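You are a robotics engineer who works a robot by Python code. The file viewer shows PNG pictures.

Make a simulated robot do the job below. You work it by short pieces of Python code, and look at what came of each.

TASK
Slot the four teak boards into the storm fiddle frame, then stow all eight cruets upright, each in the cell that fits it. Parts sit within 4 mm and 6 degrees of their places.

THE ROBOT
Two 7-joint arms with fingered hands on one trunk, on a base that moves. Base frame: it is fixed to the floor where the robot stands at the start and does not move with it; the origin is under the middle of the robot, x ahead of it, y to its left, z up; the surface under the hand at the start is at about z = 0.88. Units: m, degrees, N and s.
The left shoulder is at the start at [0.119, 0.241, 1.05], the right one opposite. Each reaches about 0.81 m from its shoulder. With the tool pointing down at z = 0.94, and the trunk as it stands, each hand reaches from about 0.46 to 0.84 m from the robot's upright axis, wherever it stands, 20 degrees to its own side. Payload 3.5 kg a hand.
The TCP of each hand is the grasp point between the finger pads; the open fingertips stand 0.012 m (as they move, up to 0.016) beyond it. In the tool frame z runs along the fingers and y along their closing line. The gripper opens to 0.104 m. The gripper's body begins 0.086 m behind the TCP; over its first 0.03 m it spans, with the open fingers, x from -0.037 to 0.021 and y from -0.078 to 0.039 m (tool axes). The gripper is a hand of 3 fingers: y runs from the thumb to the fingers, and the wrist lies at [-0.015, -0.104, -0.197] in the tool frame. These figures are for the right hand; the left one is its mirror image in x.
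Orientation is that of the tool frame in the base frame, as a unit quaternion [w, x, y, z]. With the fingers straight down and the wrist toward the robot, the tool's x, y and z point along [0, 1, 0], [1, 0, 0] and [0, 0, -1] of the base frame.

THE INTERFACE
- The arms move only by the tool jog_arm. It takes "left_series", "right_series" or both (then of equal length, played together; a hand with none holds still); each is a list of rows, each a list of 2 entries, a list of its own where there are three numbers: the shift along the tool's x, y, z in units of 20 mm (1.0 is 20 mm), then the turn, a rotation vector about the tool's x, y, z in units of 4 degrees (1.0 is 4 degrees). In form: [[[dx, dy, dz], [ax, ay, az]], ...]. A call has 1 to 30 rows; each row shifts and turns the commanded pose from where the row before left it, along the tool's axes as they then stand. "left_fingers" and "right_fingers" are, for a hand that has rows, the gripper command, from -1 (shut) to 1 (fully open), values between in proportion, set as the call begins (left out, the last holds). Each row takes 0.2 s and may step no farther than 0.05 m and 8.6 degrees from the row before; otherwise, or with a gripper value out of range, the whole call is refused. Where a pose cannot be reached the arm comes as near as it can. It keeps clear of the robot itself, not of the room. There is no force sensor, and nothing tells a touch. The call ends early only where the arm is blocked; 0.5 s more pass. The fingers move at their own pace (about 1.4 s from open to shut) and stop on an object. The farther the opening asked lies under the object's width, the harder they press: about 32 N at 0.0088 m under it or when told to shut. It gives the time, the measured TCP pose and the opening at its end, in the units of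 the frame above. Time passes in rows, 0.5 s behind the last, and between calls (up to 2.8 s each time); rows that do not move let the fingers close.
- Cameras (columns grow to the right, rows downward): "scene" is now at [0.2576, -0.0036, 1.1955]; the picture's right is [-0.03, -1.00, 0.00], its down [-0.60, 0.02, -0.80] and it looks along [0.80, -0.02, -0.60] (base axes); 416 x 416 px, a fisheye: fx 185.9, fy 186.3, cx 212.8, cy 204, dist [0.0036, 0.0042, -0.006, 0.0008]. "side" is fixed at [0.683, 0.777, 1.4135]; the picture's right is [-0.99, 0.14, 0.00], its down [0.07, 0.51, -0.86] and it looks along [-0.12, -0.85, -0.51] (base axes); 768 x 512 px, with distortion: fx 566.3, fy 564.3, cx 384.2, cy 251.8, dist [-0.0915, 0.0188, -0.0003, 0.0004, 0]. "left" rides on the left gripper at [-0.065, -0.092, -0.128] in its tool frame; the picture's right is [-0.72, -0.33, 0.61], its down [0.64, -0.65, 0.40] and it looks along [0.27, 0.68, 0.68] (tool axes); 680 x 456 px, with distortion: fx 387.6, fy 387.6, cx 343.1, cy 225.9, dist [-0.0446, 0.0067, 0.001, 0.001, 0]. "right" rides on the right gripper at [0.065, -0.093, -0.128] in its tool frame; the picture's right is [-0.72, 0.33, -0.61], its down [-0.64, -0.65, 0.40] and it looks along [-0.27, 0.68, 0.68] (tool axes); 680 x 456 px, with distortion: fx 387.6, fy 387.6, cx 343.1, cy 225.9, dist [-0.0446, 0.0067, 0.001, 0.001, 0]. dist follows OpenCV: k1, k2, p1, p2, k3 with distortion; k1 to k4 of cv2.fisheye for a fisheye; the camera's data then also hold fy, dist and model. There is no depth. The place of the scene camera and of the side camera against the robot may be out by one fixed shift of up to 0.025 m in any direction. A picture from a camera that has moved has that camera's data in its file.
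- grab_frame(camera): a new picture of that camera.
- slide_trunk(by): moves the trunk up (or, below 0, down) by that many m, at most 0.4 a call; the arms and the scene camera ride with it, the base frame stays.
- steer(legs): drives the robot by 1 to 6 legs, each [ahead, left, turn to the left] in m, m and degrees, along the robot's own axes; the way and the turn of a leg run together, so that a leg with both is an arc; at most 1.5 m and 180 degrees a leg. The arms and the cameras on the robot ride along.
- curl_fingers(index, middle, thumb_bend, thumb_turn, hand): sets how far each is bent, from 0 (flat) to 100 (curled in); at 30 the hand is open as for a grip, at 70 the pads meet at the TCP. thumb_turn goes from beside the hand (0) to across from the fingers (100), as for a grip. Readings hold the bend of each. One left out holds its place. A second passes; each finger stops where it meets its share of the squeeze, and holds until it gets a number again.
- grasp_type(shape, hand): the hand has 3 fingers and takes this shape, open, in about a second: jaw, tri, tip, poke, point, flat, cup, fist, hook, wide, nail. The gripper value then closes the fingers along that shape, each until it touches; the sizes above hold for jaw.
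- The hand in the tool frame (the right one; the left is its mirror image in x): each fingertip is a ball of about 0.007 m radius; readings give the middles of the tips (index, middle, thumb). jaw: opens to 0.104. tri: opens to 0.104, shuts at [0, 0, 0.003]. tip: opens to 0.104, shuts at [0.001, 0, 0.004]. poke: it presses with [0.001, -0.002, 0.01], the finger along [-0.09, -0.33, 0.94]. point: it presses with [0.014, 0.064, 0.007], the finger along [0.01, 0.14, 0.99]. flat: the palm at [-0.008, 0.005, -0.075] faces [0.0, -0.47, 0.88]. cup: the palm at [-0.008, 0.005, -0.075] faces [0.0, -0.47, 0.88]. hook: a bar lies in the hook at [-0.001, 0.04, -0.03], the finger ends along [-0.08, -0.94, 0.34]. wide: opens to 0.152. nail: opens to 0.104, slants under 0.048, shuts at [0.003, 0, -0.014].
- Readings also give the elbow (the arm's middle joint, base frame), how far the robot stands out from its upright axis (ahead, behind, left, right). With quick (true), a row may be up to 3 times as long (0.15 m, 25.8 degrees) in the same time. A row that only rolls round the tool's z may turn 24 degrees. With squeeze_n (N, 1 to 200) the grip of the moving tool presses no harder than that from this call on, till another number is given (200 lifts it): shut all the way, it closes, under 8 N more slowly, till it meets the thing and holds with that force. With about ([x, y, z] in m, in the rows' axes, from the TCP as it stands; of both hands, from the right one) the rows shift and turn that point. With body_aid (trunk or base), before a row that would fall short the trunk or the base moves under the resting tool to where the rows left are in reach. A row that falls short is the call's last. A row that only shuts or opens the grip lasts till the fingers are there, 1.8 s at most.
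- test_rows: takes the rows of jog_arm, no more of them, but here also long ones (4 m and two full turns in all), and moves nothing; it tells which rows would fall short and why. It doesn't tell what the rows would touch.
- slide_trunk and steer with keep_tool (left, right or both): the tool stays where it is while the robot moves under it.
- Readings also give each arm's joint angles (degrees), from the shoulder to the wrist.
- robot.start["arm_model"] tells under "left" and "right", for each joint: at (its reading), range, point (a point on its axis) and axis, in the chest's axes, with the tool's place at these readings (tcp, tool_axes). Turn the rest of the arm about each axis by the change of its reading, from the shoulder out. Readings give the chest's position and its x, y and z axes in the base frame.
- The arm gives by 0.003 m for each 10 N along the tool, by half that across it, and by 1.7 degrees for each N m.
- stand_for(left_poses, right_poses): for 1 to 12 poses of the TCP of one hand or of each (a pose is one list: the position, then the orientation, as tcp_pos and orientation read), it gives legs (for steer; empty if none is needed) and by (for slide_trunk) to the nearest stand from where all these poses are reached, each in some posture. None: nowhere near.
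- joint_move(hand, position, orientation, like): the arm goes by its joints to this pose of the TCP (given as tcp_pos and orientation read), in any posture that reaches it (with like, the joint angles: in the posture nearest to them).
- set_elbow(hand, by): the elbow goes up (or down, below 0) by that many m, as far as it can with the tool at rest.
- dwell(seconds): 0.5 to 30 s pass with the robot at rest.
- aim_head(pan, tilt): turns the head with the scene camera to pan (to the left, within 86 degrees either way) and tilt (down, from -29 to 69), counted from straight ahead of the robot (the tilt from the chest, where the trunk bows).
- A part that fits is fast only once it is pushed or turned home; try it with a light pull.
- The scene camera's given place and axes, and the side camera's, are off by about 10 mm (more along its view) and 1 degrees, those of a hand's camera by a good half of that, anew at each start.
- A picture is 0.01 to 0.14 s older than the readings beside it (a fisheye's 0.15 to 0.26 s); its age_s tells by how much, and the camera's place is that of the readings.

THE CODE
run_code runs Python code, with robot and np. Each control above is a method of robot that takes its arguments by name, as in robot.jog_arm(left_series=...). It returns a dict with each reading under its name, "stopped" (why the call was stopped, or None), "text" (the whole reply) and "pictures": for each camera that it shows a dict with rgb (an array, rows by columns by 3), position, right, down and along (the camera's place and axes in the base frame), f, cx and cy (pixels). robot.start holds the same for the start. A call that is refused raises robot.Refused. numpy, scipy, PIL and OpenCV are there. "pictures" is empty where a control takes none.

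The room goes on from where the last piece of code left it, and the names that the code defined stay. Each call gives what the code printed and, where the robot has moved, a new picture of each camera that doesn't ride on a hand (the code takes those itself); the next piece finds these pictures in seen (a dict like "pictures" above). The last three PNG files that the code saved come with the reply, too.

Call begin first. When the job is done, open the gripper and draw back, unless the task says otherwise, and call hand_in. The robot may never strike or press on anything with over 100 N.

Request:
begin()

```text
The code runs in /workdir/runs/start0.
time_s: 0.0
left_tcp_pos: [0.4648, 0.2201, 1.2057]
left_orientation: [0.0, 0.707, 0.707, 0.0]
left_grip_width: 0.1035
left_shape: jaw
left_bend: [30.0, 30.0, 30.0, 97.0]
left_fingertips: [[-0.0064, 0.0575, 0.0024], [0.0108, 0.0594, 0.0042], [0.0003, -0.0591, 0.0027]]
left_joint angles: [144.0, 42.8, -65.1, 97.2, 94.2, -115.2, 55.5]
left_elbow: [0.3023, 0.427, 1.2061]
right_tcp_pos: [0.5024, -0.1253, 1.1796]
right_orientation: [0.0, 0.707, 0.707, 0.0]
right_grip_width: 0.1033
right_shape: jaw
right_bend: [30.0, 30.0, 30.0, 97.0]
right_fingertips: [[0.0064, 0.0579, 0.0029], [-0.0115, 0.059, 0.0037], [0.0005, -0.0588, 0.0021]]
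right_joint angles: [135.6, 26.7, -61.6, 93.1, 83.9, -115.2, 63.3]
right_elbow: [0.3558, -0.3525, 1.2003]
trunk travel left (down, up): [-0.15, 0.604]
robot x, y, heading: [0.0009, 0.0021, 0.0]
stands out: [0.579, 0.24, 0.501, 0.428]
chest position: [0.1006, 0.0002, 1.0559]
chest axes: [[0.9606, 0.0, -0.2779], [0.0, 1.0, 0.0], [0.2779, 0.0, 0.9606]]
head pan, tilt: [-1.7, 37.1]
at 0 s; pictures: scene, side
```

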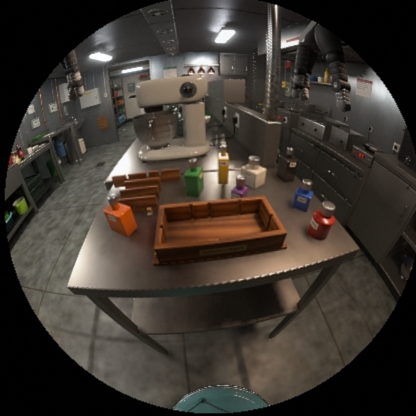

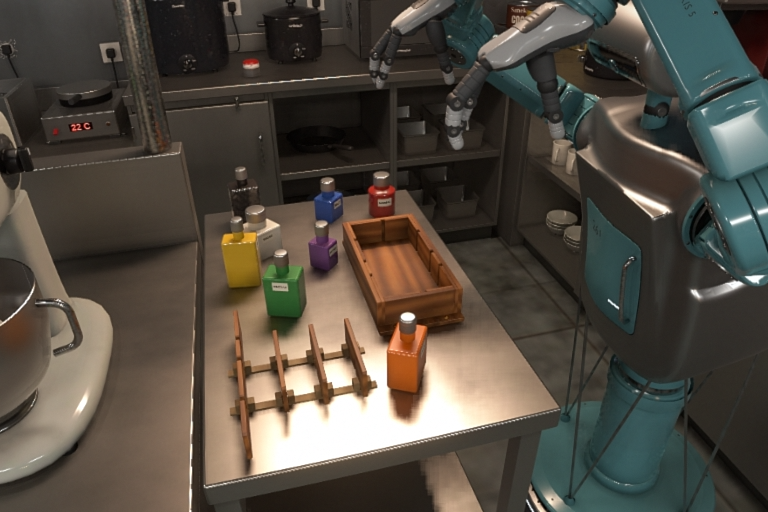

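```python
import numpy as np, cv2, json, time
from PIL import Image
print(robot.start.keys())
print(robot.start['arm_model'])
def show(p,name,crop=None,s=1):
    a=p['rgb']
    if crop: a=a[crop[1]:crop[3],crop[0]:crop[2]]
    if s!=1: a=cv2.resize(a,None,fx=s,fy=s,interpolation=cv2.INTER_CUBIC)
    Image.fromarray(a).save(name+'.png')
P={}
for c in ['scene','side','left','right']:
    r=robot.grab_frame(camera=c)
    P[c]=r['pictures'][c]
    print(c,{k:v for k,v in P[c].items() if k!='rgb'})
print(r.keys())
show(P['side'],'a',(190,150,490,480),3.5)
show(P['left'],'b',None,1.5)
show(P['right'],'c',None,1.5)
```

```text
dict_keys(['stopped', 'text', 'time_s', 'left_tcp_pos', 'left_orientation', 'left_grip_width', 'left_shape', 'left_bend', 'left_fingertips', 'left_joint angles', 'left_elbow', 'right_tcp_pos', 'right_orientation', 'right_grip_width', 'right_shape', 'right_bend', 'right_fingertips', 'right_joint angles', 'right_elbow', 'trunk travel left (down, up)', 'robot x, y, heading', 'stands out', 'chest position', 'chest axes', 'head pan, tilt', 'pictures', 'arm_model'])
{'left': {'at': [144.03, 42.79, -65.13, 97.23, 94.15, -115.17, 55.51], 'range': [[-66.0, 170.0], [-23.0, 147.0], [-147.0, 147.0], [2.0, 144.0], [-164.0, 164.0], [-115.0, 115.0], [-172.0, 172.0]], 'point': [[0.02, 0.1735, 0.0], [0.02, 0.2405, 0.0], [0.059, 0.302, 0.0537], [0.1506, 0.4263, 0.2006], [0.1601, 0.3768, 0.2794], [0.1539, 0.2356, 0.4054], [0.1979, 0.2355, 0.3724]], 'axis': [[0.0, -1.0, 0.0], [-0.8094, 0.0, 0.5873], [-0.431, -0.6793, -0.5939], [0.9021, -0.3086, -0.3017], [0.0328, 0.746, -0.6652], [-0.4945, -0.5663, -0.6594], [-0.8, 0.0, 0.6]], 'slides': [False, False, False, False, False, False, False], 'tcp': [0.309, 0.2204, 0.2449], 'tool_axes': [[0.0001, 1.0, 0.0], [0.9606, 0.0, 0.2779],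 [0.2779, 0.0, -0.9606]]}, 'right': {'at': [135.55, 26.73, -61.59, 93.11, 83.95, -115.17, 63.35], 'range': [[-66.0, 170.0], [-23.0, 147.0], [-147.0, 147.0], [2.0, 144.0], [-164.0, 164.0], [-115.0, 115.0], [-172.0, 172.0]], 'point': [[0.02, -0.1735, 0.0], [0.02, -0.2405, 0.0], [0.0766, -0.2812, 0.0577], [0.2068, -0.3536, 0.21], [0.2161, -0.2932, 0.2809], [0.1978, -0.1401, 0.3907], [0.2418, -0.1401, 0.3577]], 'axis': [[0.0, -1.0, 0.0], [0.7139, 0.0, -0.7003], [0.6255, -0.4497, 0.6376], [-0.7777, -0.4249, 0.4632], [-0.0965, 0.8089, 0.58], [0.5357, -0.4489, 0.7152], [0.8003, -0.0003, -0.5996]], 'slides': [False, False, False, False, False, False, False], 'tcp': [0.353, -0.125, 0.2303], 'tool_axes': [[0.0005, 1.0, 0.0001], [0.9605, -0.0005, 0.2783], [0.2783, 0.0, -0.9605]]}}
scene {'position': array([ 0.2576, -0.0036,  1.1955]), 'right': array([-0.0304, -0.9995,  0.    ]), 'down': array([-0.6036,  0.0183, -0.7971]), 'along': array([ 0.7967, -0.0242, -0.6038]), 'f': 185.9, 'cx': 212.8, 'cy': 204.0, 'fy': 186.3, 'dist': array([ 0.0036,  0.0042, -0.006 ,  0.0008]), 'model': 'fisheye', 'age_s': 0.176}
side {'position': array([0.683 , 0.777 , 1.4135]), 'right': array([-0.9897,  0.1434,  0.    ]), 'down': array([ 0.0732,  0.5055, -0.8597]), 'along': array([-0.1232, -0.8508, -0.5108]), 'f': 566.3, 'cx': 384.2, 'cy': 251.8, 'fy': 564.3, 'dist': array([-0.0915,  0.0188, -0.0003,  0.0004,  0.    ]), 'model': 'radial', 'age_s': 0.082}
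left {'position': array([0.3732, 0.1547, 1.3342]), 'right': array([-0.3257, -0.7193, -0.6135]), 'down': array([-0.6527,  0.6406, -0.4046]), 'along': array([ 0.6841,  0.2686, -0.6782]), 'f': 387.6, 'cx': 343.1, 'cy': 225.9, 'fy': 387.6, 'dist': array([-0.0446,  0.0067,  0.001 ,  0.001 ,  0.    ]), 'model': 'radial', 'age_s': 0.043}
right {'position': array([ 0.4104, -0.0614,  1.3072]), 'right': array([ 0.3257, -0.72  ,  0.6128]), 'down': array([-0.6525, -0.6402, -0.4054]), 'along': array([ 0.6843, -0.2678, -0.6783]), 'f': 387.6, 'cx': 343.1, 'cy': 225.9, 'fy': 387.6, 'dist': array([-0.0446,  0.0067,  0.001 ,  0.001 ,  0.    ]), 'model': 'radial', 'age_s': 0.022}
dict_keys(['stopped', 'text', 'taken', 'pictures'])
at 0 s; pictures: a.png, b.png, c.png
```

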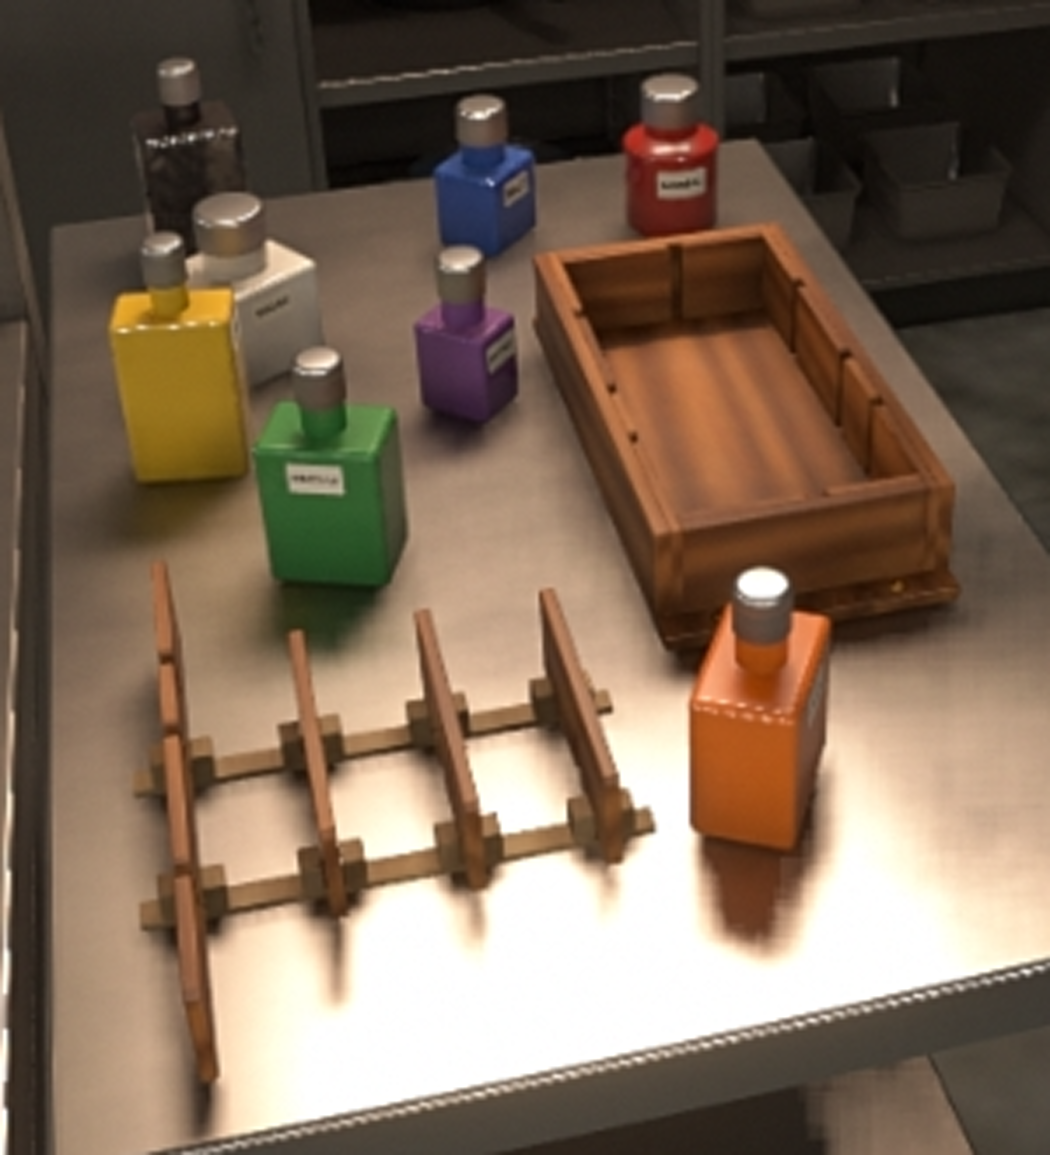

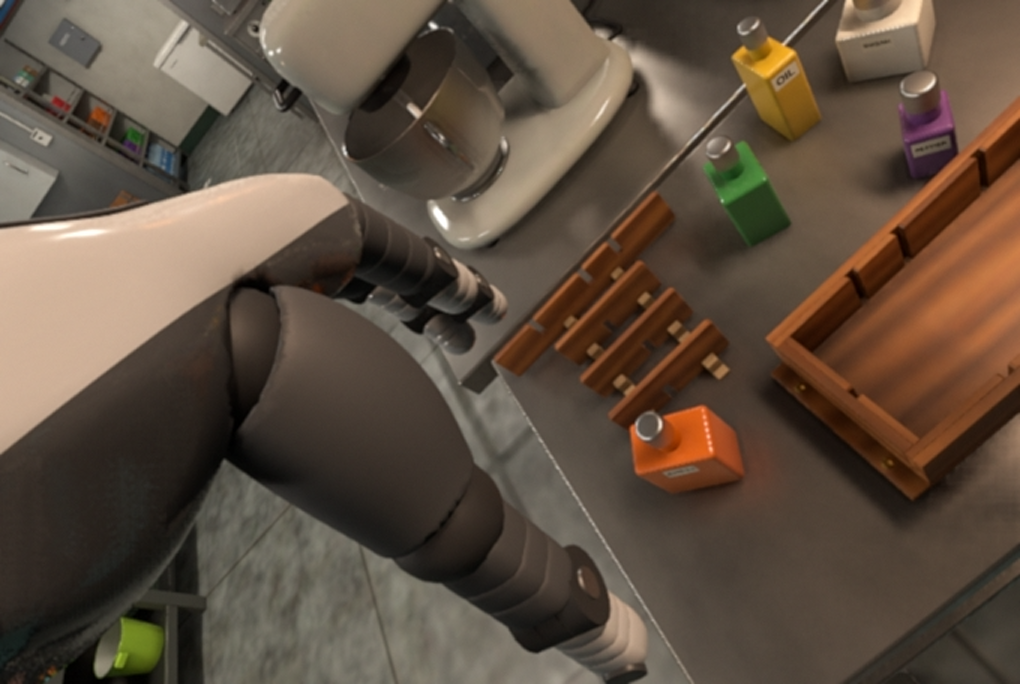

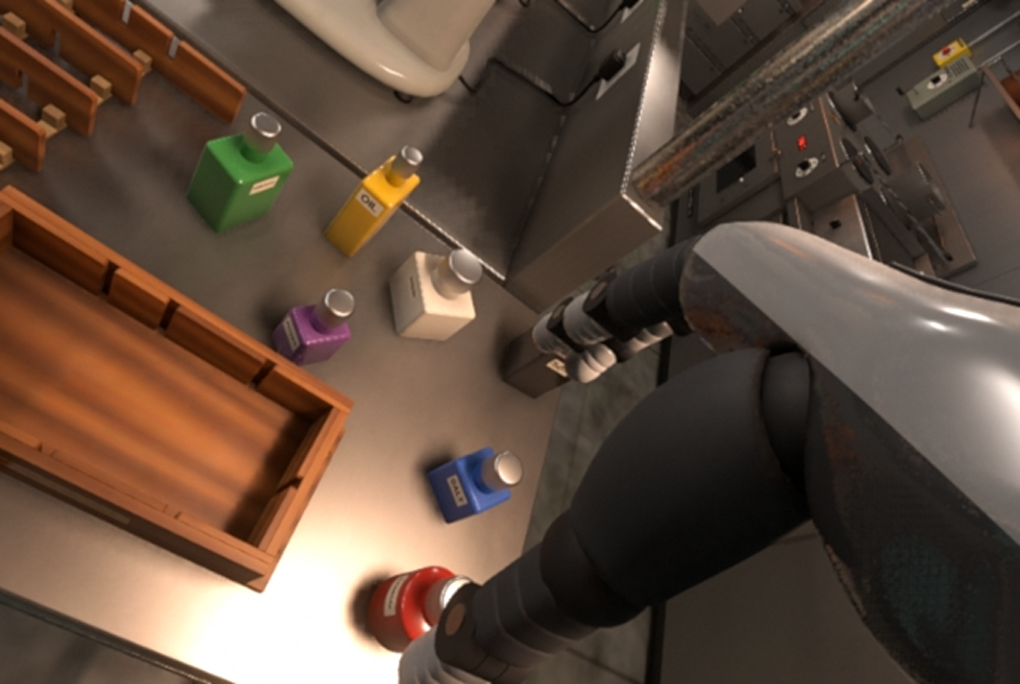

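```python
from scipy.spatial.transform import Rotation as Rot
from scipy.optimize import least_squares
import pickle
np.set_printoptions(precision=4,suppress=True,linewidth=160)
def camR(p): 
    R=np.array([p['right'],p['down'],p['along']]).T
    u,s,vt=np.linalg.svd(R); return u@vt
def K(p): return np.array([[p['f'],0,p['cx']],[0,p.get('fy',p['f']),p['cy']],[0,0,1.]])
def proj(p,X):
    X=np.atleast_2d(np.array(X,float)); Xc=(X-p['position'])@camR(p)
    if p['model']=='fisheye':
        r=np.hypot(Xc[:,0],Xc[:,1]); th=np.arctan2(r,Xc[:,2]); k=p['dist']
        td=th*(1+k[0]*th**2+k[1]*th**4+k[2]*th**6+k[3]*th**8)
        x=Xc[:,0]/r*td; y=Xc[:,1]/r*td
    else:
        x=Xc[:,0]/Xc[:,2]; y=Xc[:,1]/Xc[:,2]; k1,k2,p1,p2,k3=p['dist']; r2=x*x+y*y
        f=1+k1*r2+k2*r2**2+k3*r2**3
        x,y=x*f+2*p1*x*y+p2*(r2+2*x*x), y*f+p1*(r2+2*y*y)+2*p2*x*y
    return np.stack([x*p['f']+p['cx'],y*p['fy']+p['cy']],1)
def ray(p,uv):
    uv=np.array(uv,float).reshape(-1,1,2)
    if p['model']=='fisheye': n=cv2.fisheye.undistortPoints(uv,K(p),np.array(p['dist']))
    else: n=cv2.undistortPoints(uv,K(p),np.array(p['dist']))
    n=n.reshape(-1,2); d=np.c_[n,np.ones(len(n))]@camR(p).T
    return d/np.linalg.norm(d,axis=1,keepdims=True)
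def onz(p,uv,z):
    d=ray(p,uv); t=(z-p['position'][2])/d[:,2]; return p['position']+d*t[:,None]
def tri(obs):
    A=np.zeros((3,3));b=np.zeros(3)
    for p,uv in obs:
        d=ray(p,uv)[0]; M=np.eye(3)-np.outer(d,d); A+=M; b+=M@p['position']
    X=np.linalg.solve(A,b)
    return X,[np.round(proj(p,X)[0]-uv,1) for p,uv in obs]
def S(u,v): return (190+u/3.5,150+v/3.5)
def H(u,v): return (u/1.5,v/1.5)
caps={'orange':(S(762,585),H(651,427),None),'green':(S(318,360),H(721,149),H(265,126)),'yellow':(S(163,245),H(750,27),H(411,156)),
'purple':(S(461,260),H(920,84),H(339,302)),'white':(S(229,208),None,H(465,267)),'blue':(S(481,108),None,H(507,468))}
for k,(s,l,r) in caps.items():
    obs=[(P[c],uv) for c,uv in zip(['side','left','right'],[s,l,r]) if uv]
    print(k,*tri(obs))
print('frame FL',*tri([(P['side'],S(657,535)),(P['left'],H(767,340)),(P['right'],H(10,185))]))
print('frame FR',*tri([(P['side'],S(535,256)),(P['right'],H(353,402))]))
print('frame NL',*tri([(P['side'],S(953,483)),(P['left'],H(921,471))]))
print('frame NR',*tri([(P['side'],S(776,224)),(P['right'],H(272,568))]))
print('long R',*tri([(P['side'],S(160,565)),(P['left'],H(655,192)),(P['right'],H(244,90))]))
print('long L',*tri([(P['side'],S(192,1000)),(P['left'],H(496,360))]))
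print('tab',*tri([(P['side'],(558,411)),(P['left'],H(800,800))]))
print(onz(P['side'],[(558,411),(205,486),(205,215),(406,191)],0.88))
```

```text
orange [0.5735 0.2311 0.9886] [array([1. , 0.6]), array([-0.3, -1.4])]
green [0.7297 0.0576 0.9875] [array([1., 3.]), array([ 3.5, -4.2]), array([-1.3, -4.4])]
yellow [ 0.7987 -0.0284  1.0027] [array([0.8, 2.8]), array([ 3.1, -4.1]), array([-0.5, -3.5])]
purple [ 0.6659 -0.0615  0.9683] [array([0.5, 2.2]), array([ 4.5, -4.8]), array([-1.4, -3.3])]
white [ 0.7763 -0.1251  0.974 ] [array([1.4, 1.5]), array([ 2.4, -1.4])]
blue [ 0.6448 -0.2363  0.9721] [array([1.2, 1.1]), array([ 2.3, -1.5])]
frame FL [0.5993 0.1293 0.9374] [array([-0.6,  2. ]), array([ 5.3, -3.8]), array([-5.8, -5.2])]
frame FR [ 0.6264 -0.1181  0.9409] [array([0.8, 0.6]), array([ 1.5, -0.9])]
frame NL [0.4714 0.1228 0.9483] [array([1.6, 0.7]), array([-0.9, -3. ])]
frame NR [ 0.5024 -0.1325  0.9449] [array([-1.1, -0.4]), array([-2.2,  1.6])]
long R [0.8002 0.1115 0.931 ] [array([-0.3,  1.4]), array([ 3.4, -1.7]), array([-1.6, -3.7])]
long L [0.7728 0.3424 0.933 ] [array([-0.1, -0.1]), array([0. , 0.1])]
tab [0.3766 0.3022 0.8666] [array([7.9, 0.6]), array([ -2. , -12.7])]
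[[ 0.3936  0.3112  0.88  ]
 [ 0.8225  0.362   0.88  ]
 [ 0.9041 -0.3153  0.88  ]
 [ 0.467  -0.3713  0.88  ]]
at 0 s; pictures: none, as the robot has not moved
```

```python
ST={k:v for k,v in robot.start.items()}
def upd(r):
    for k,v in r.items():
        if k not in('pictures',): ST[k]=v
    if r.get('stopped'): print('STOPPED:',r['stopped'])
    return r
def q2R(q): return Rot.from_quat([q[1],q[2],q[3],q[0]]).as_matrix()
def R2q(R):
    q=Rot.from_matrix(R).as_quat(); return [float(q[3]),float(q[0]),float(q[1]),float(q[2])]
def pose(h): return np.array(ST[h+'_tcp_pos'],float),q2R(ST[h+'_orientation'])
R0=np.array([[0,1,0],[1,0,0],[0,0,-1.]]).T
def Rz(a): return Rot.from_euler('z',a,degrees=True).as_matrix()
def Rx(a): return Rot.from_euler('x',a,degrees=True).as_matrix()
def Ry(a): return Rot.from_euler('y',a,degrees=True).as_matrix()
def TR(yaw=0,pitch=0,roll=0):
    # yaw about base z; pitch>0: fingers lean forward (away from the wrist)
    return Rz(yaw)@Ry(-pitch)@Rx(roll)@R0
def mkrows(p0,Ra,p1,Rb,step=0.03,astep=7,nmin=1):
    rv=Rot.from_matrix(Ra.T@Rb).as_rotvec(degrees=True)
    n=int(max(nmin,np.ceil(np.linalg.norm(p1-p0)/step),np.ceil(np.linalg.norm(rv)/astep)))
    rows=[];R=Ra.copy();dR=Rot.from_rotvec(rv/n,degrees=True).as_matrix()
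    for i in range(n):
        rows.append([(R.T@(p1-p0)/n/0.02).tolist(),(rv/n/4).tolist()]); R=R@dR
    return rows
def ypr(R):
    e=Rot.from_matrix(R@R0.T).as_euler('ZYX',degrees=True); return np.array([e[0],-e[1],e[2]])
def rep(h):
    p,R=pose(h); print(h,p,'ypr',np.round(ypr(R),1),'w',ST[h+'_grip_width'],'J',ST[h+'_joint angles'],'t',ST['time_s'])
def goto(h,p1,Rb=None,step=0.03,astep=7,fingers=None,quiet=False,**kw):
    p0,Ra=pose(h); p1=np.array(p1,float); Rb=Ra if Rb is None else Rb
    rows=mkrows(p0,Ra,p1,Rb,step,astep)
    while rows:
        a={h+'_series':rows[:30]}; rows=rows[30:]
        if fingers is not None: a[h+'_fingers']=fingers
        r=upd(robot.jog_arm(**a,**kw))
        if r.get('stopped'): break
    if not quiet: rep(h)
    return r
def test(h,p1,Rb=None):
    p0,Ra=pose(h); p1=np.array(p1,float); Rb=Ra if Rb is None else Rb
    rows=mkrows(p0,Ra,p1,Rb,0.04,8)
    r=robot.test_rows(**{h+'_series':rows}); return r['text']
VIEWS=[]
def snap(c,tag=''):
    p=robot.grab_frame(camera=c)['pictures'][c]; p=dict(p); p['cam']=c; p['tag']=tag; p['id']=len(VIEWS)
    if c in('left','right'): p['tcp'],p['R']=pose(c); p['tips']=np.array(ST[c+'_fingertips'])
    VIEWS.append(p); return p
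snap('left');snap('right');snap('side');snap('scene')
r=goto('left',[0.55,0.30,1.10],TR(0))
print(r['text']); print(r['pictures'].keys())
p=snap('left'); show(p,'a',None,1.5)
print(test('left',[0.6,0.25,1.08],TR(-90)))
print(test('left',[0.6,0.25,1.08],TR(90)))
```

```text
left [0.5479 0.2992 1.0994] ypr [ 0.  -0.1  0.1] w 0.1035 J [134.5, 57.7, -78.2, 100.8, 86.3, -95.3, 42.4] t 1.8
time_s: 1.8
left_tcp_pos: [0.5479, 0.2992, 1.0994]
left_orientation: [-0.001, 0.707, 0.707, 0.0]
left_grip_width: 0.1035
left_shape: jaw
left_bend: [30.0, 30.0, 30.0, 97.0]
left_fingertips: [[-0.0064, 0.0575, 0.0024], [0.0108, 0.0594, 0.0042], [0.0003, -0.0591, 0.0027]]
left_joint angles: [134.5, 57.7, -78.2, 100.8, 86.3, -95.3, 42.4]
left_elbow: [0.2793, 0.4801, 1.1464]
right_tcp_pos: [0.5021, -0.1255, 1.1797]
right_orientation: [0.0, 0.707, 0.707, 0.0]
right_grip_width: 0.1033
right_shape: jaw
right_bend: [30.0, 30.0, 30.0, 97.0]
right_fingertips: [[0.0064, 0.0579, 0.0029], [-0.0115, 0.059, 0.0037], [0.0005, -0.0588, 0.0021]]
right_joint angles: [135.6, 26.7, -61.6, 93.0, 84.0, -115.2, 63.3]
right_elbow: [0.3574, -0.3532, 1.199]
left joints allow a turn about the tool's z of: [100.0, -110.0]
trunk travel left (down, up): [-0.15, 0.604]
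robot x, y, heading: [0.0009, 0.0021, 0.0]
stands out: [0.624, 0.24, 0.55, 0.428]
chest position: [0.1006, 0.0001, 1.0555]
chest axes: [[0.9605, 0.0, -0.2782], [0.0, 1.0, 0.0001], [0.2782, -0.0001, 0.9605]]
head pan, tilt: [-1.7, 37.1]
dict_keys([])
every row is in reach
left fingertips at the last pose, as now bent (base frame): [[0.596, 0.193, 1.078], [0.613, 0.192, 1.077], [0.602, 0.31, 1.079]]
every row is in reach
left fingertips at the last pose, as now bent (base frame): [[0.608, 0.309, 1.078], [0.591, 0.31, 1.077], [0.602, 0.192, 1.079]]
at 2 s; pictures: scene, side, a.png
```

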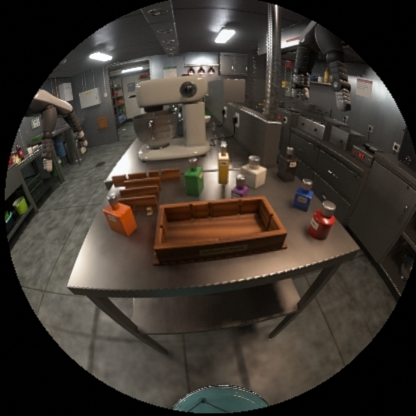

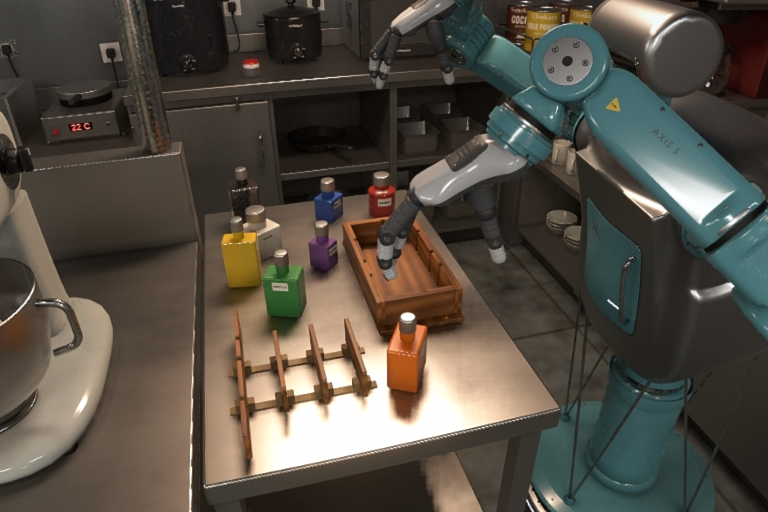

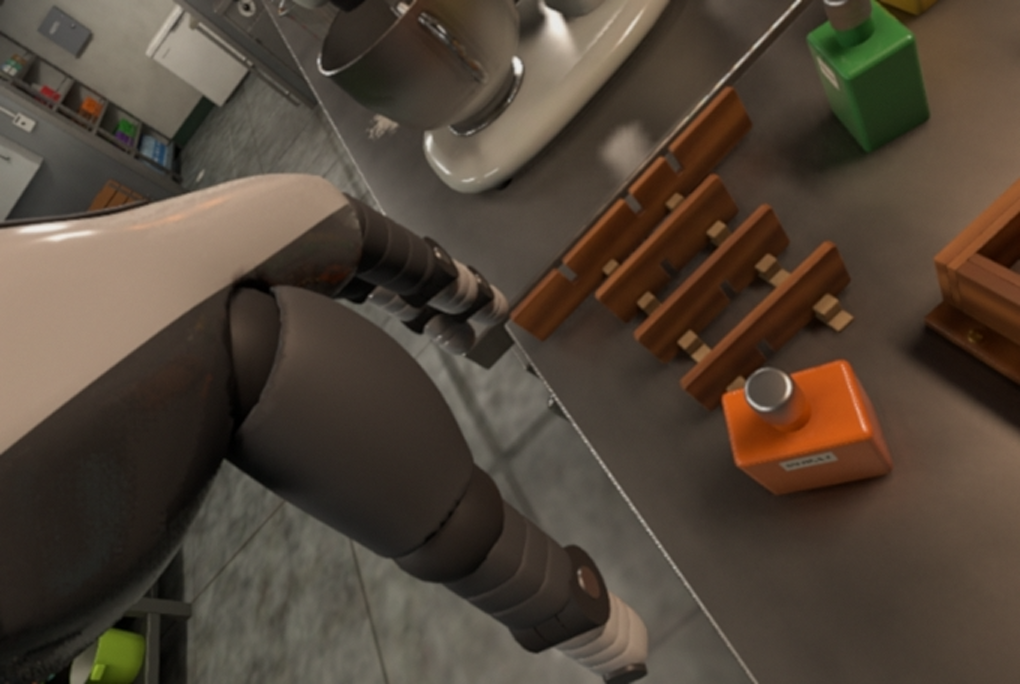

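```python
goto('right',[0.50,-0.33,1.17],TR(0))
snap('right');snap('side')
L=[([0.62,0.30,1.08],TR(0)),([0.66,0.26,1.07],TR(0,-10)),([0.60,0.40,1.06],TR(-30)),([0.68,0.38,1.08],TR(-60)),([0.62,0.28,1.08],TR(-90)),
([0.54,0.16,1.08],TR(-70)),([0.48,0.13,1.07],TR(-25)),([0.46,0.06,1.07],TR(0)),([0.56,0.05,1.10],TR(0)),([0.6,0.12,1.09],TR(35)),([0.66,0.14,1.09],TR(70))]
ids=[]
for p_,R_ in L:
    t=test('left',p_,R_)
    if not t.startswith('every'): print(p_,t); continue
    goto('left',p_,R_); v=snap('left'); ids.append(v['id']); snap('side')
def sheet(ids,name,cols=3,s=1.0):
    ims=[]
    for i in ids:
        a=VIEWS[i]['rgb'].copy(); a=cv2.resize(a,(int(680*s),int(456*s)),interpolation=cv2.INTER_AREA); cv2.putText(a,str(i),(8,30),0,1,(255,255,0),2); ims.append(a)
    while len(ims)%cols: ims.append(np.zeros_like(ims[0]))
    Image.fromarray(np.vstack([np.hstack(ims[i:i+cols]) for i in range(0,len(ims),cols)])).save(name+'.png')
sheet(ids[:6],'a',2); sheet(ids[6:],'b',2)
```

```text
right [ 0.4989 -0.3284  1.1704] ypr [-0.   0.1  0.1] w 0.1033 J [142.5, 58.4, -72.5, 95.6, 91.4, -106.8, 37.3] t 3.6
left [0.6194 0.3008 1.0784] ypr [ 0.  -0.1  0.1] w 0.1037 J [129.6, 50.3, -81.0, 86.5, 81.6, -88.2, 35.6] t 4.7
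left [0.6599 0.2606 1.0716] ypr [-0.1 -9.9  0.2] w 0.1037 J [128.4, 33.0, -82.3, 61.4, 84.0, -92.7, 27.9] t 5.7
left [0.6015 0.4005 1.0602] ypr [-30.    0.6  -0.2] w 0.1037 J [121.7, 60.7, -72.0, 72.5, 98.6, -86.4, -14.6] t 7.3
[0.68, 0.38, 1.08] left hand would fall short: row 3, 4 (row 3: the arm is stretched; short by 0.004 m and 1.0 degrees; no clear posture reaches the last pose from here; it does with the base 0.1 m ahead and 0.0 to the left; it does with the tool turned by [15.0, -26.0, 0.0] degrees about the base axes; with body_aid the robot looks for a place from which the rows are in reach)
left fingertips at the last pose, as now bent (base frame): [[0.703, 0.326, 1.074], [0.718, 0.333, 1.073], [0.65, 0.43, 1.076]]
left [0.6194 0.2796 1.0771] ypr [-89.9   0.1  -0.2] w 0.1037 J [125.1, 24.5, -69.0, 22.6, 110.2, -113.4, -75.3] t 9.6
left [0.5408 0.1608 1.0809] ypr [-70.1  -0.4  -0.1] w 0.1037 J [122.8, 42.5, -69.7, 86.8, 114.2, -86.7, -16.9] t 11.9
left [0.479  0.1298 1.0693] ypr [-25.2   0.3  -0. ] w 0.1037 J [132.5, 46.1, -76.1, 118.1, 93.5, -85.5, 51.1] t 13.8
left [0.4607 0.058  1.0699] ypr [ 0.1 -0.1  0.2] w 0.1037 J [142.3, 25.9, -82.7, 114.0, 92.2, -96.9, 88.1] t 15.5
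left [0.5616 0.0525 1.1011] ypr [ 0.1 -0.2  0.3] w 0.1037 J [139.6, 19.6, -85.6, 88.7, 86.7, -93.4, 68.8] t 16.8
left [0.6    0.1175 1.0879] ypr [35.1 -0.4 -0.5] w 0.1037 J [141.4, 17.3, -95.3, 79.4, 84.7, -103.9, 90.4] t 18.4
left [0.6577 0.1406 1.0895] ypr [70.   0.5 -0. ] w 0.1037 J [136.3, -6.8, -108.0, 28.5, 83.6, -112.3, 91.7] t 20.0
at 20 s; pictures: scene, side, a.png, b.png
```

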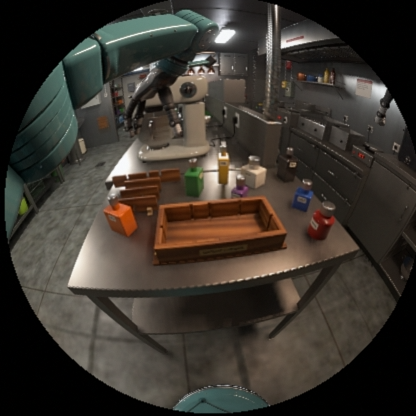

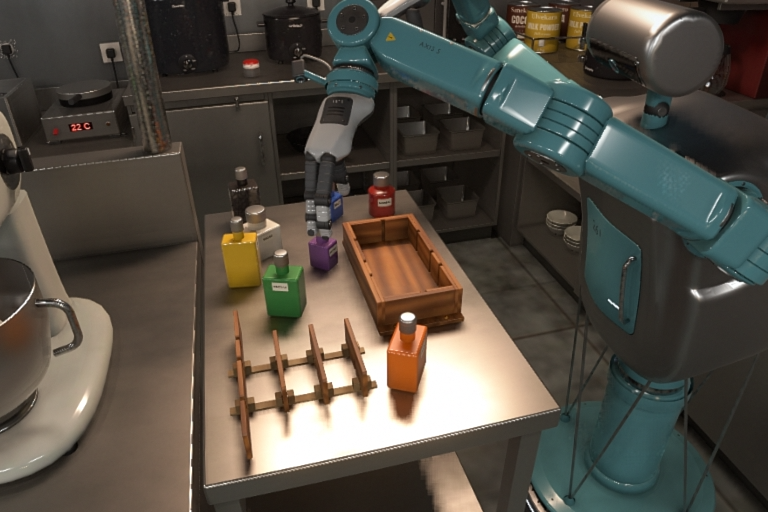

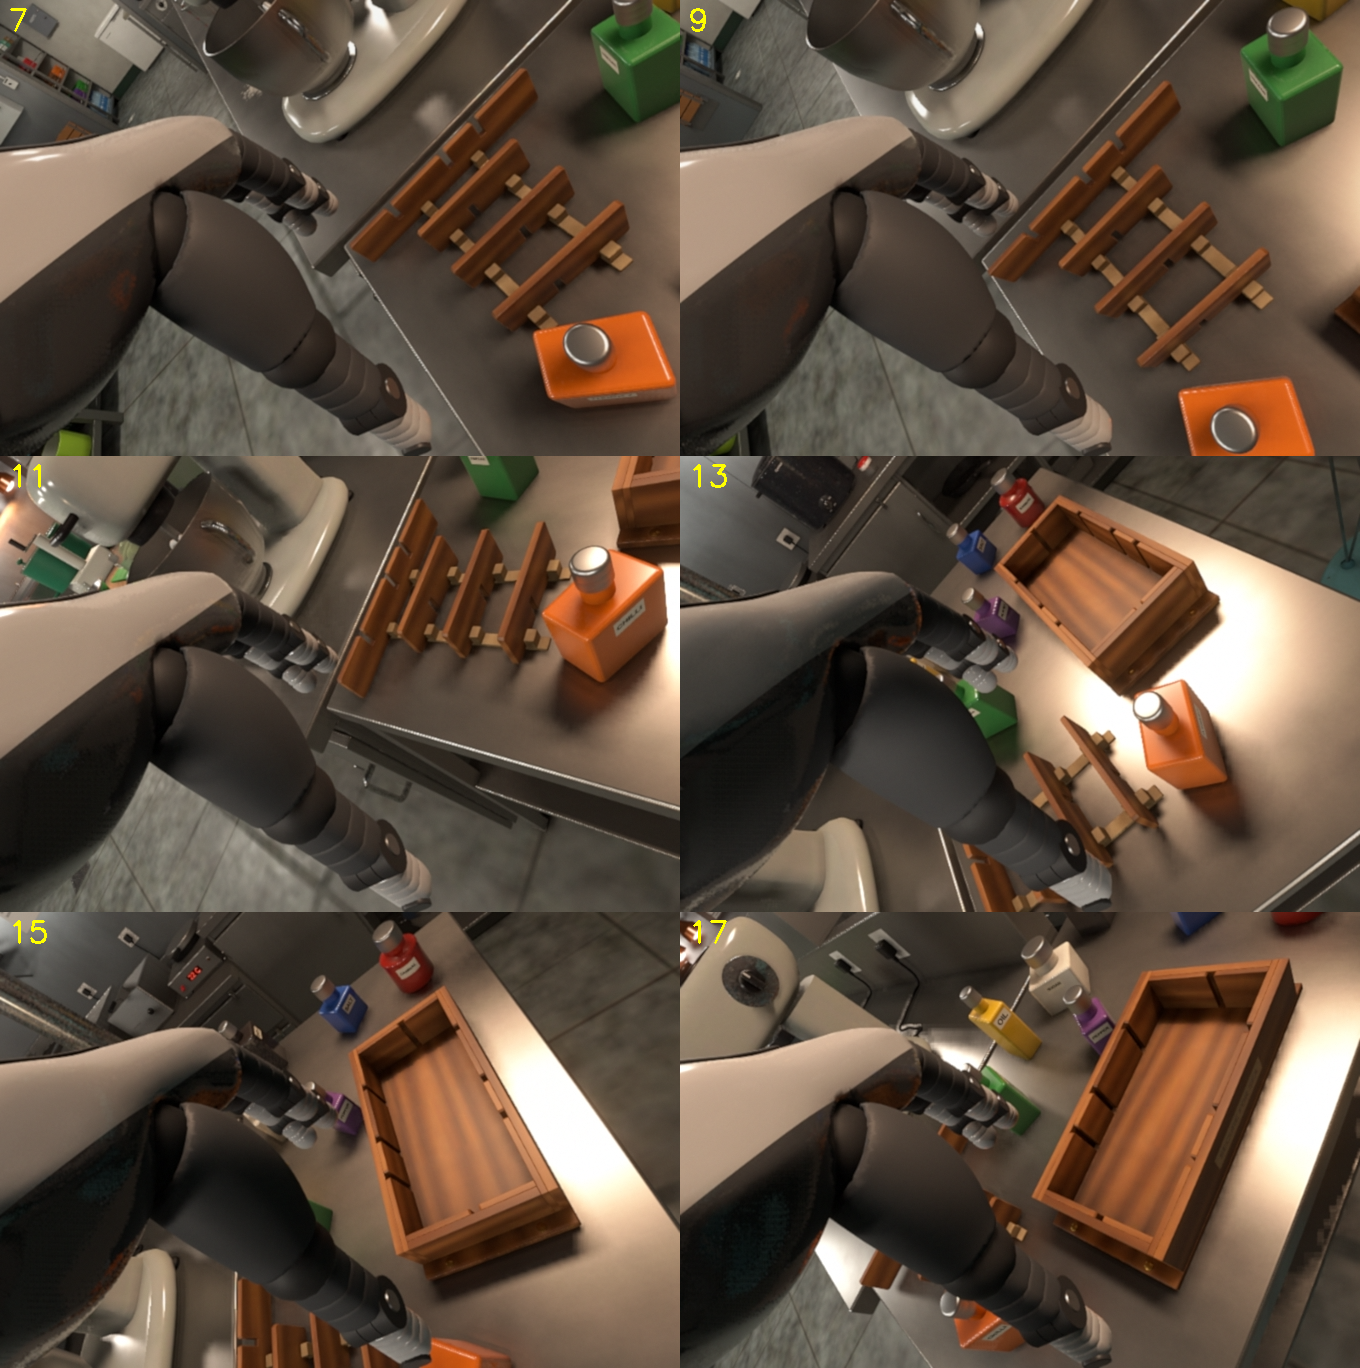

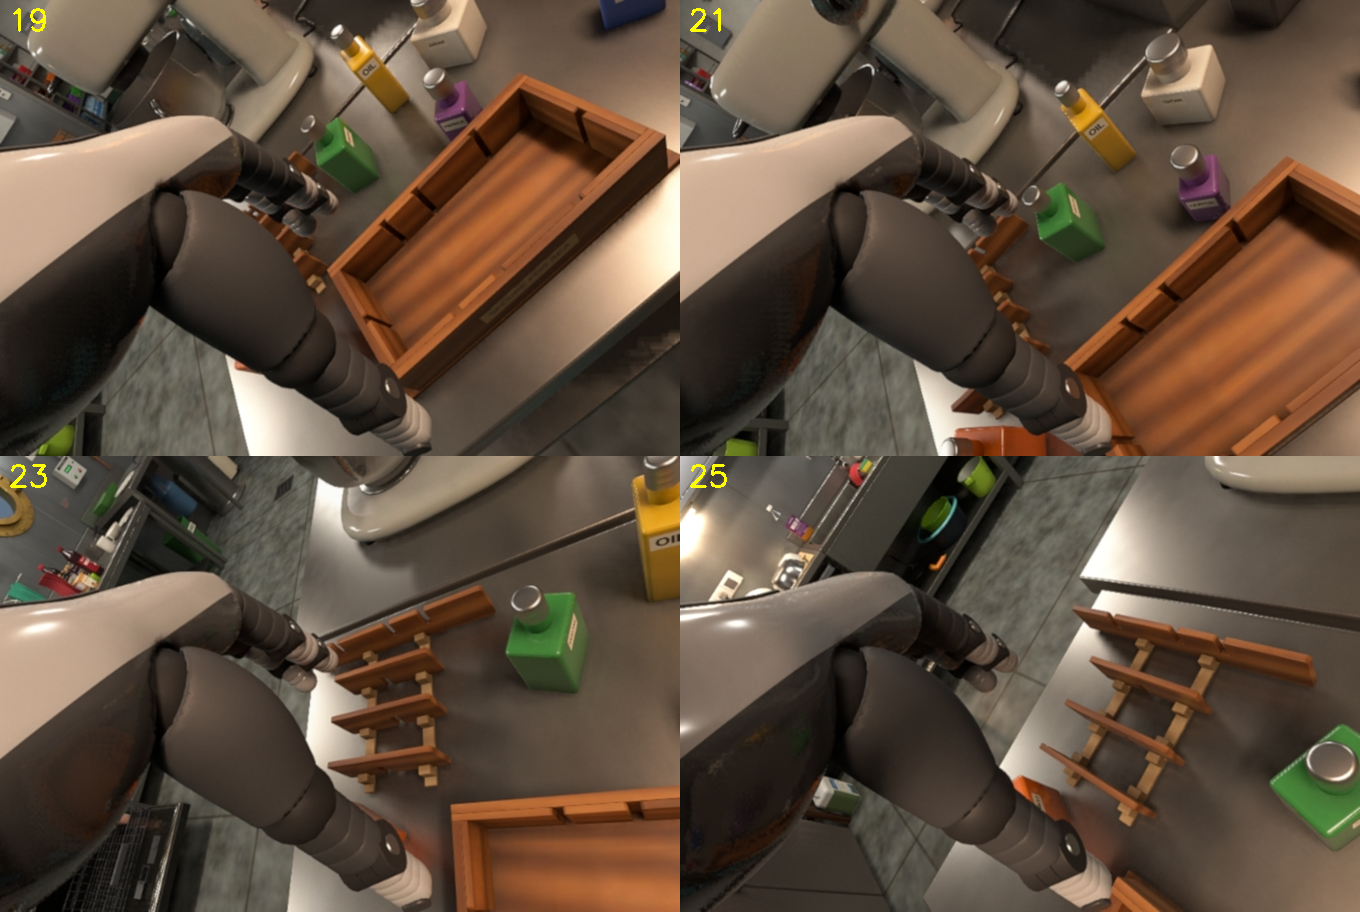

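```python
goto('left',[0.55,0.36,1.12],TR(0)); snap('left'); snap('side')
L=[([0.50,-0.28,1.09],TR(0)),([0.60,-0.27,1.10],TR(0)),([0.62,-0.2,1.10],TR(-30)),([0.66,-0.13,1.11],TR(0,-10)),([0.56,-0.07,1.08],TR(0,-10)),([0.46,-0.04,1.06],TR(0)),([0.48,-0.14,1.07],TR(30)),
([0.54,-0.14,1.08],TR(70)),([0.58,-0.0,1.08],TR(90)),([0.60,0.10,1.08],TR(45)),([0.58,0.08,1.08],TR(10)),([0.62,-0.06,1.10],TR(-45))]
ids=[]
for p_,R_ in L:
    t=test('right',p_,R_)
    if not t.startswith('every'): print(p_,t); continue
    goto('right',p_,R_); v=snap('right'); ids.append(v['id']); snap('side')
sheet(ids[:6],'a',2); sheet(ids[6:],'b',2)
```

```text
left [0.5497 0.3598 1.1194] ypr [-0.3  0.3 -0.3] w 0.1037 J [149.4, 62.0, -95.5, 92.5, 93.1, -89.4, 30.3] t 22.6
right [ 0.5005 -0.2791  1.0924] ypr [ 0. -0.  0.] w 0.1033 J [134.7, 61.0, -75.5, 112.9, 89.0, -98.2, 51.4] t 23.9
right [ 0.601  -0.2723  1.0991] ypr [ 0. -0.  0.] w 0.1033 J [131.6, 48.0, -79.2, 89.4, 82.5, -92.3, 40.5] t 25.2
right [ 0.6206 -0.2     1.1008] ypr [-30.2   0.   -0.2] w 0.1033 J [135.4, 28.8, -86.4, 80.8, 75.2, -105.0, 75.1] t 26.7
right [ 0.658  -0.1301  1.1104] ypr [  0.4 -10.1   0.2] w 0.1033 J [132.0, 13.2, -79.8, 48.8, 82.9, -96.5, 34.9] t 28.3
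right [ 0.5602 -0.069   1.0781] ypr [-0.1 -9.7  0.2] w 0.1033 J [131.8, 20.0, -78.9, 84.0, 87.4, -100.2, 63.9] t 29.7
right [ 0.46   -0.0396  1.0603] ypr [-0.2 -0.3 -0.2] w 0.1033 J [137.3, 22.4, -80.4, 113.7, 88.5, -99.1, 90.9] t 31.2
right [ 0.4823 -0.1376  1.0689] ypr [30.3 -0.   0. ] w 0.1033 J [126.9, 47.3, -70.6, 116.6, 93.9, -86.7, 43.2] t 32.6
right [ 0.5399 -0.1417  1.0816] ypr [69.9  0.2 -0.2] w 0.1033 J [117.7, 39.6, -64.3, 87.9, 109.5, -87.3, -13.9] t 34.3
right [ 0.5761 -0.0019  1.0796] ypr [89.7 -0.5  0.2] w 0.1038 J [120.2, 8.9, -64.1, 54.6, 109.1, -92.0, -35.0] t 35.8
right [0.6026 0.1016 1.0834] ypr [45.1  0.5  0.1] w 0.1038 J [131.8, -2.9, -81.6, 53.5, 97.0, -73.9, 15.9] t 37.8
right [0.5811 0.0787 1.0789] ypr [10.  -0.3 -0.1] w 0.1038 J [140.2, -1.8, -92.3, 67.3, 90.7, -81.6, 60.8] t 39.5
right [ 0.6184 -0.0576  1.0978] ypr [-45.1   0.    0.1] w 0.1038 J [144.6, -1.6, -103.4, 54.5, 91.0, -105.2, 91.4] t 41.6
at 42 s; pictures: scene, side, a.png, b.png
```

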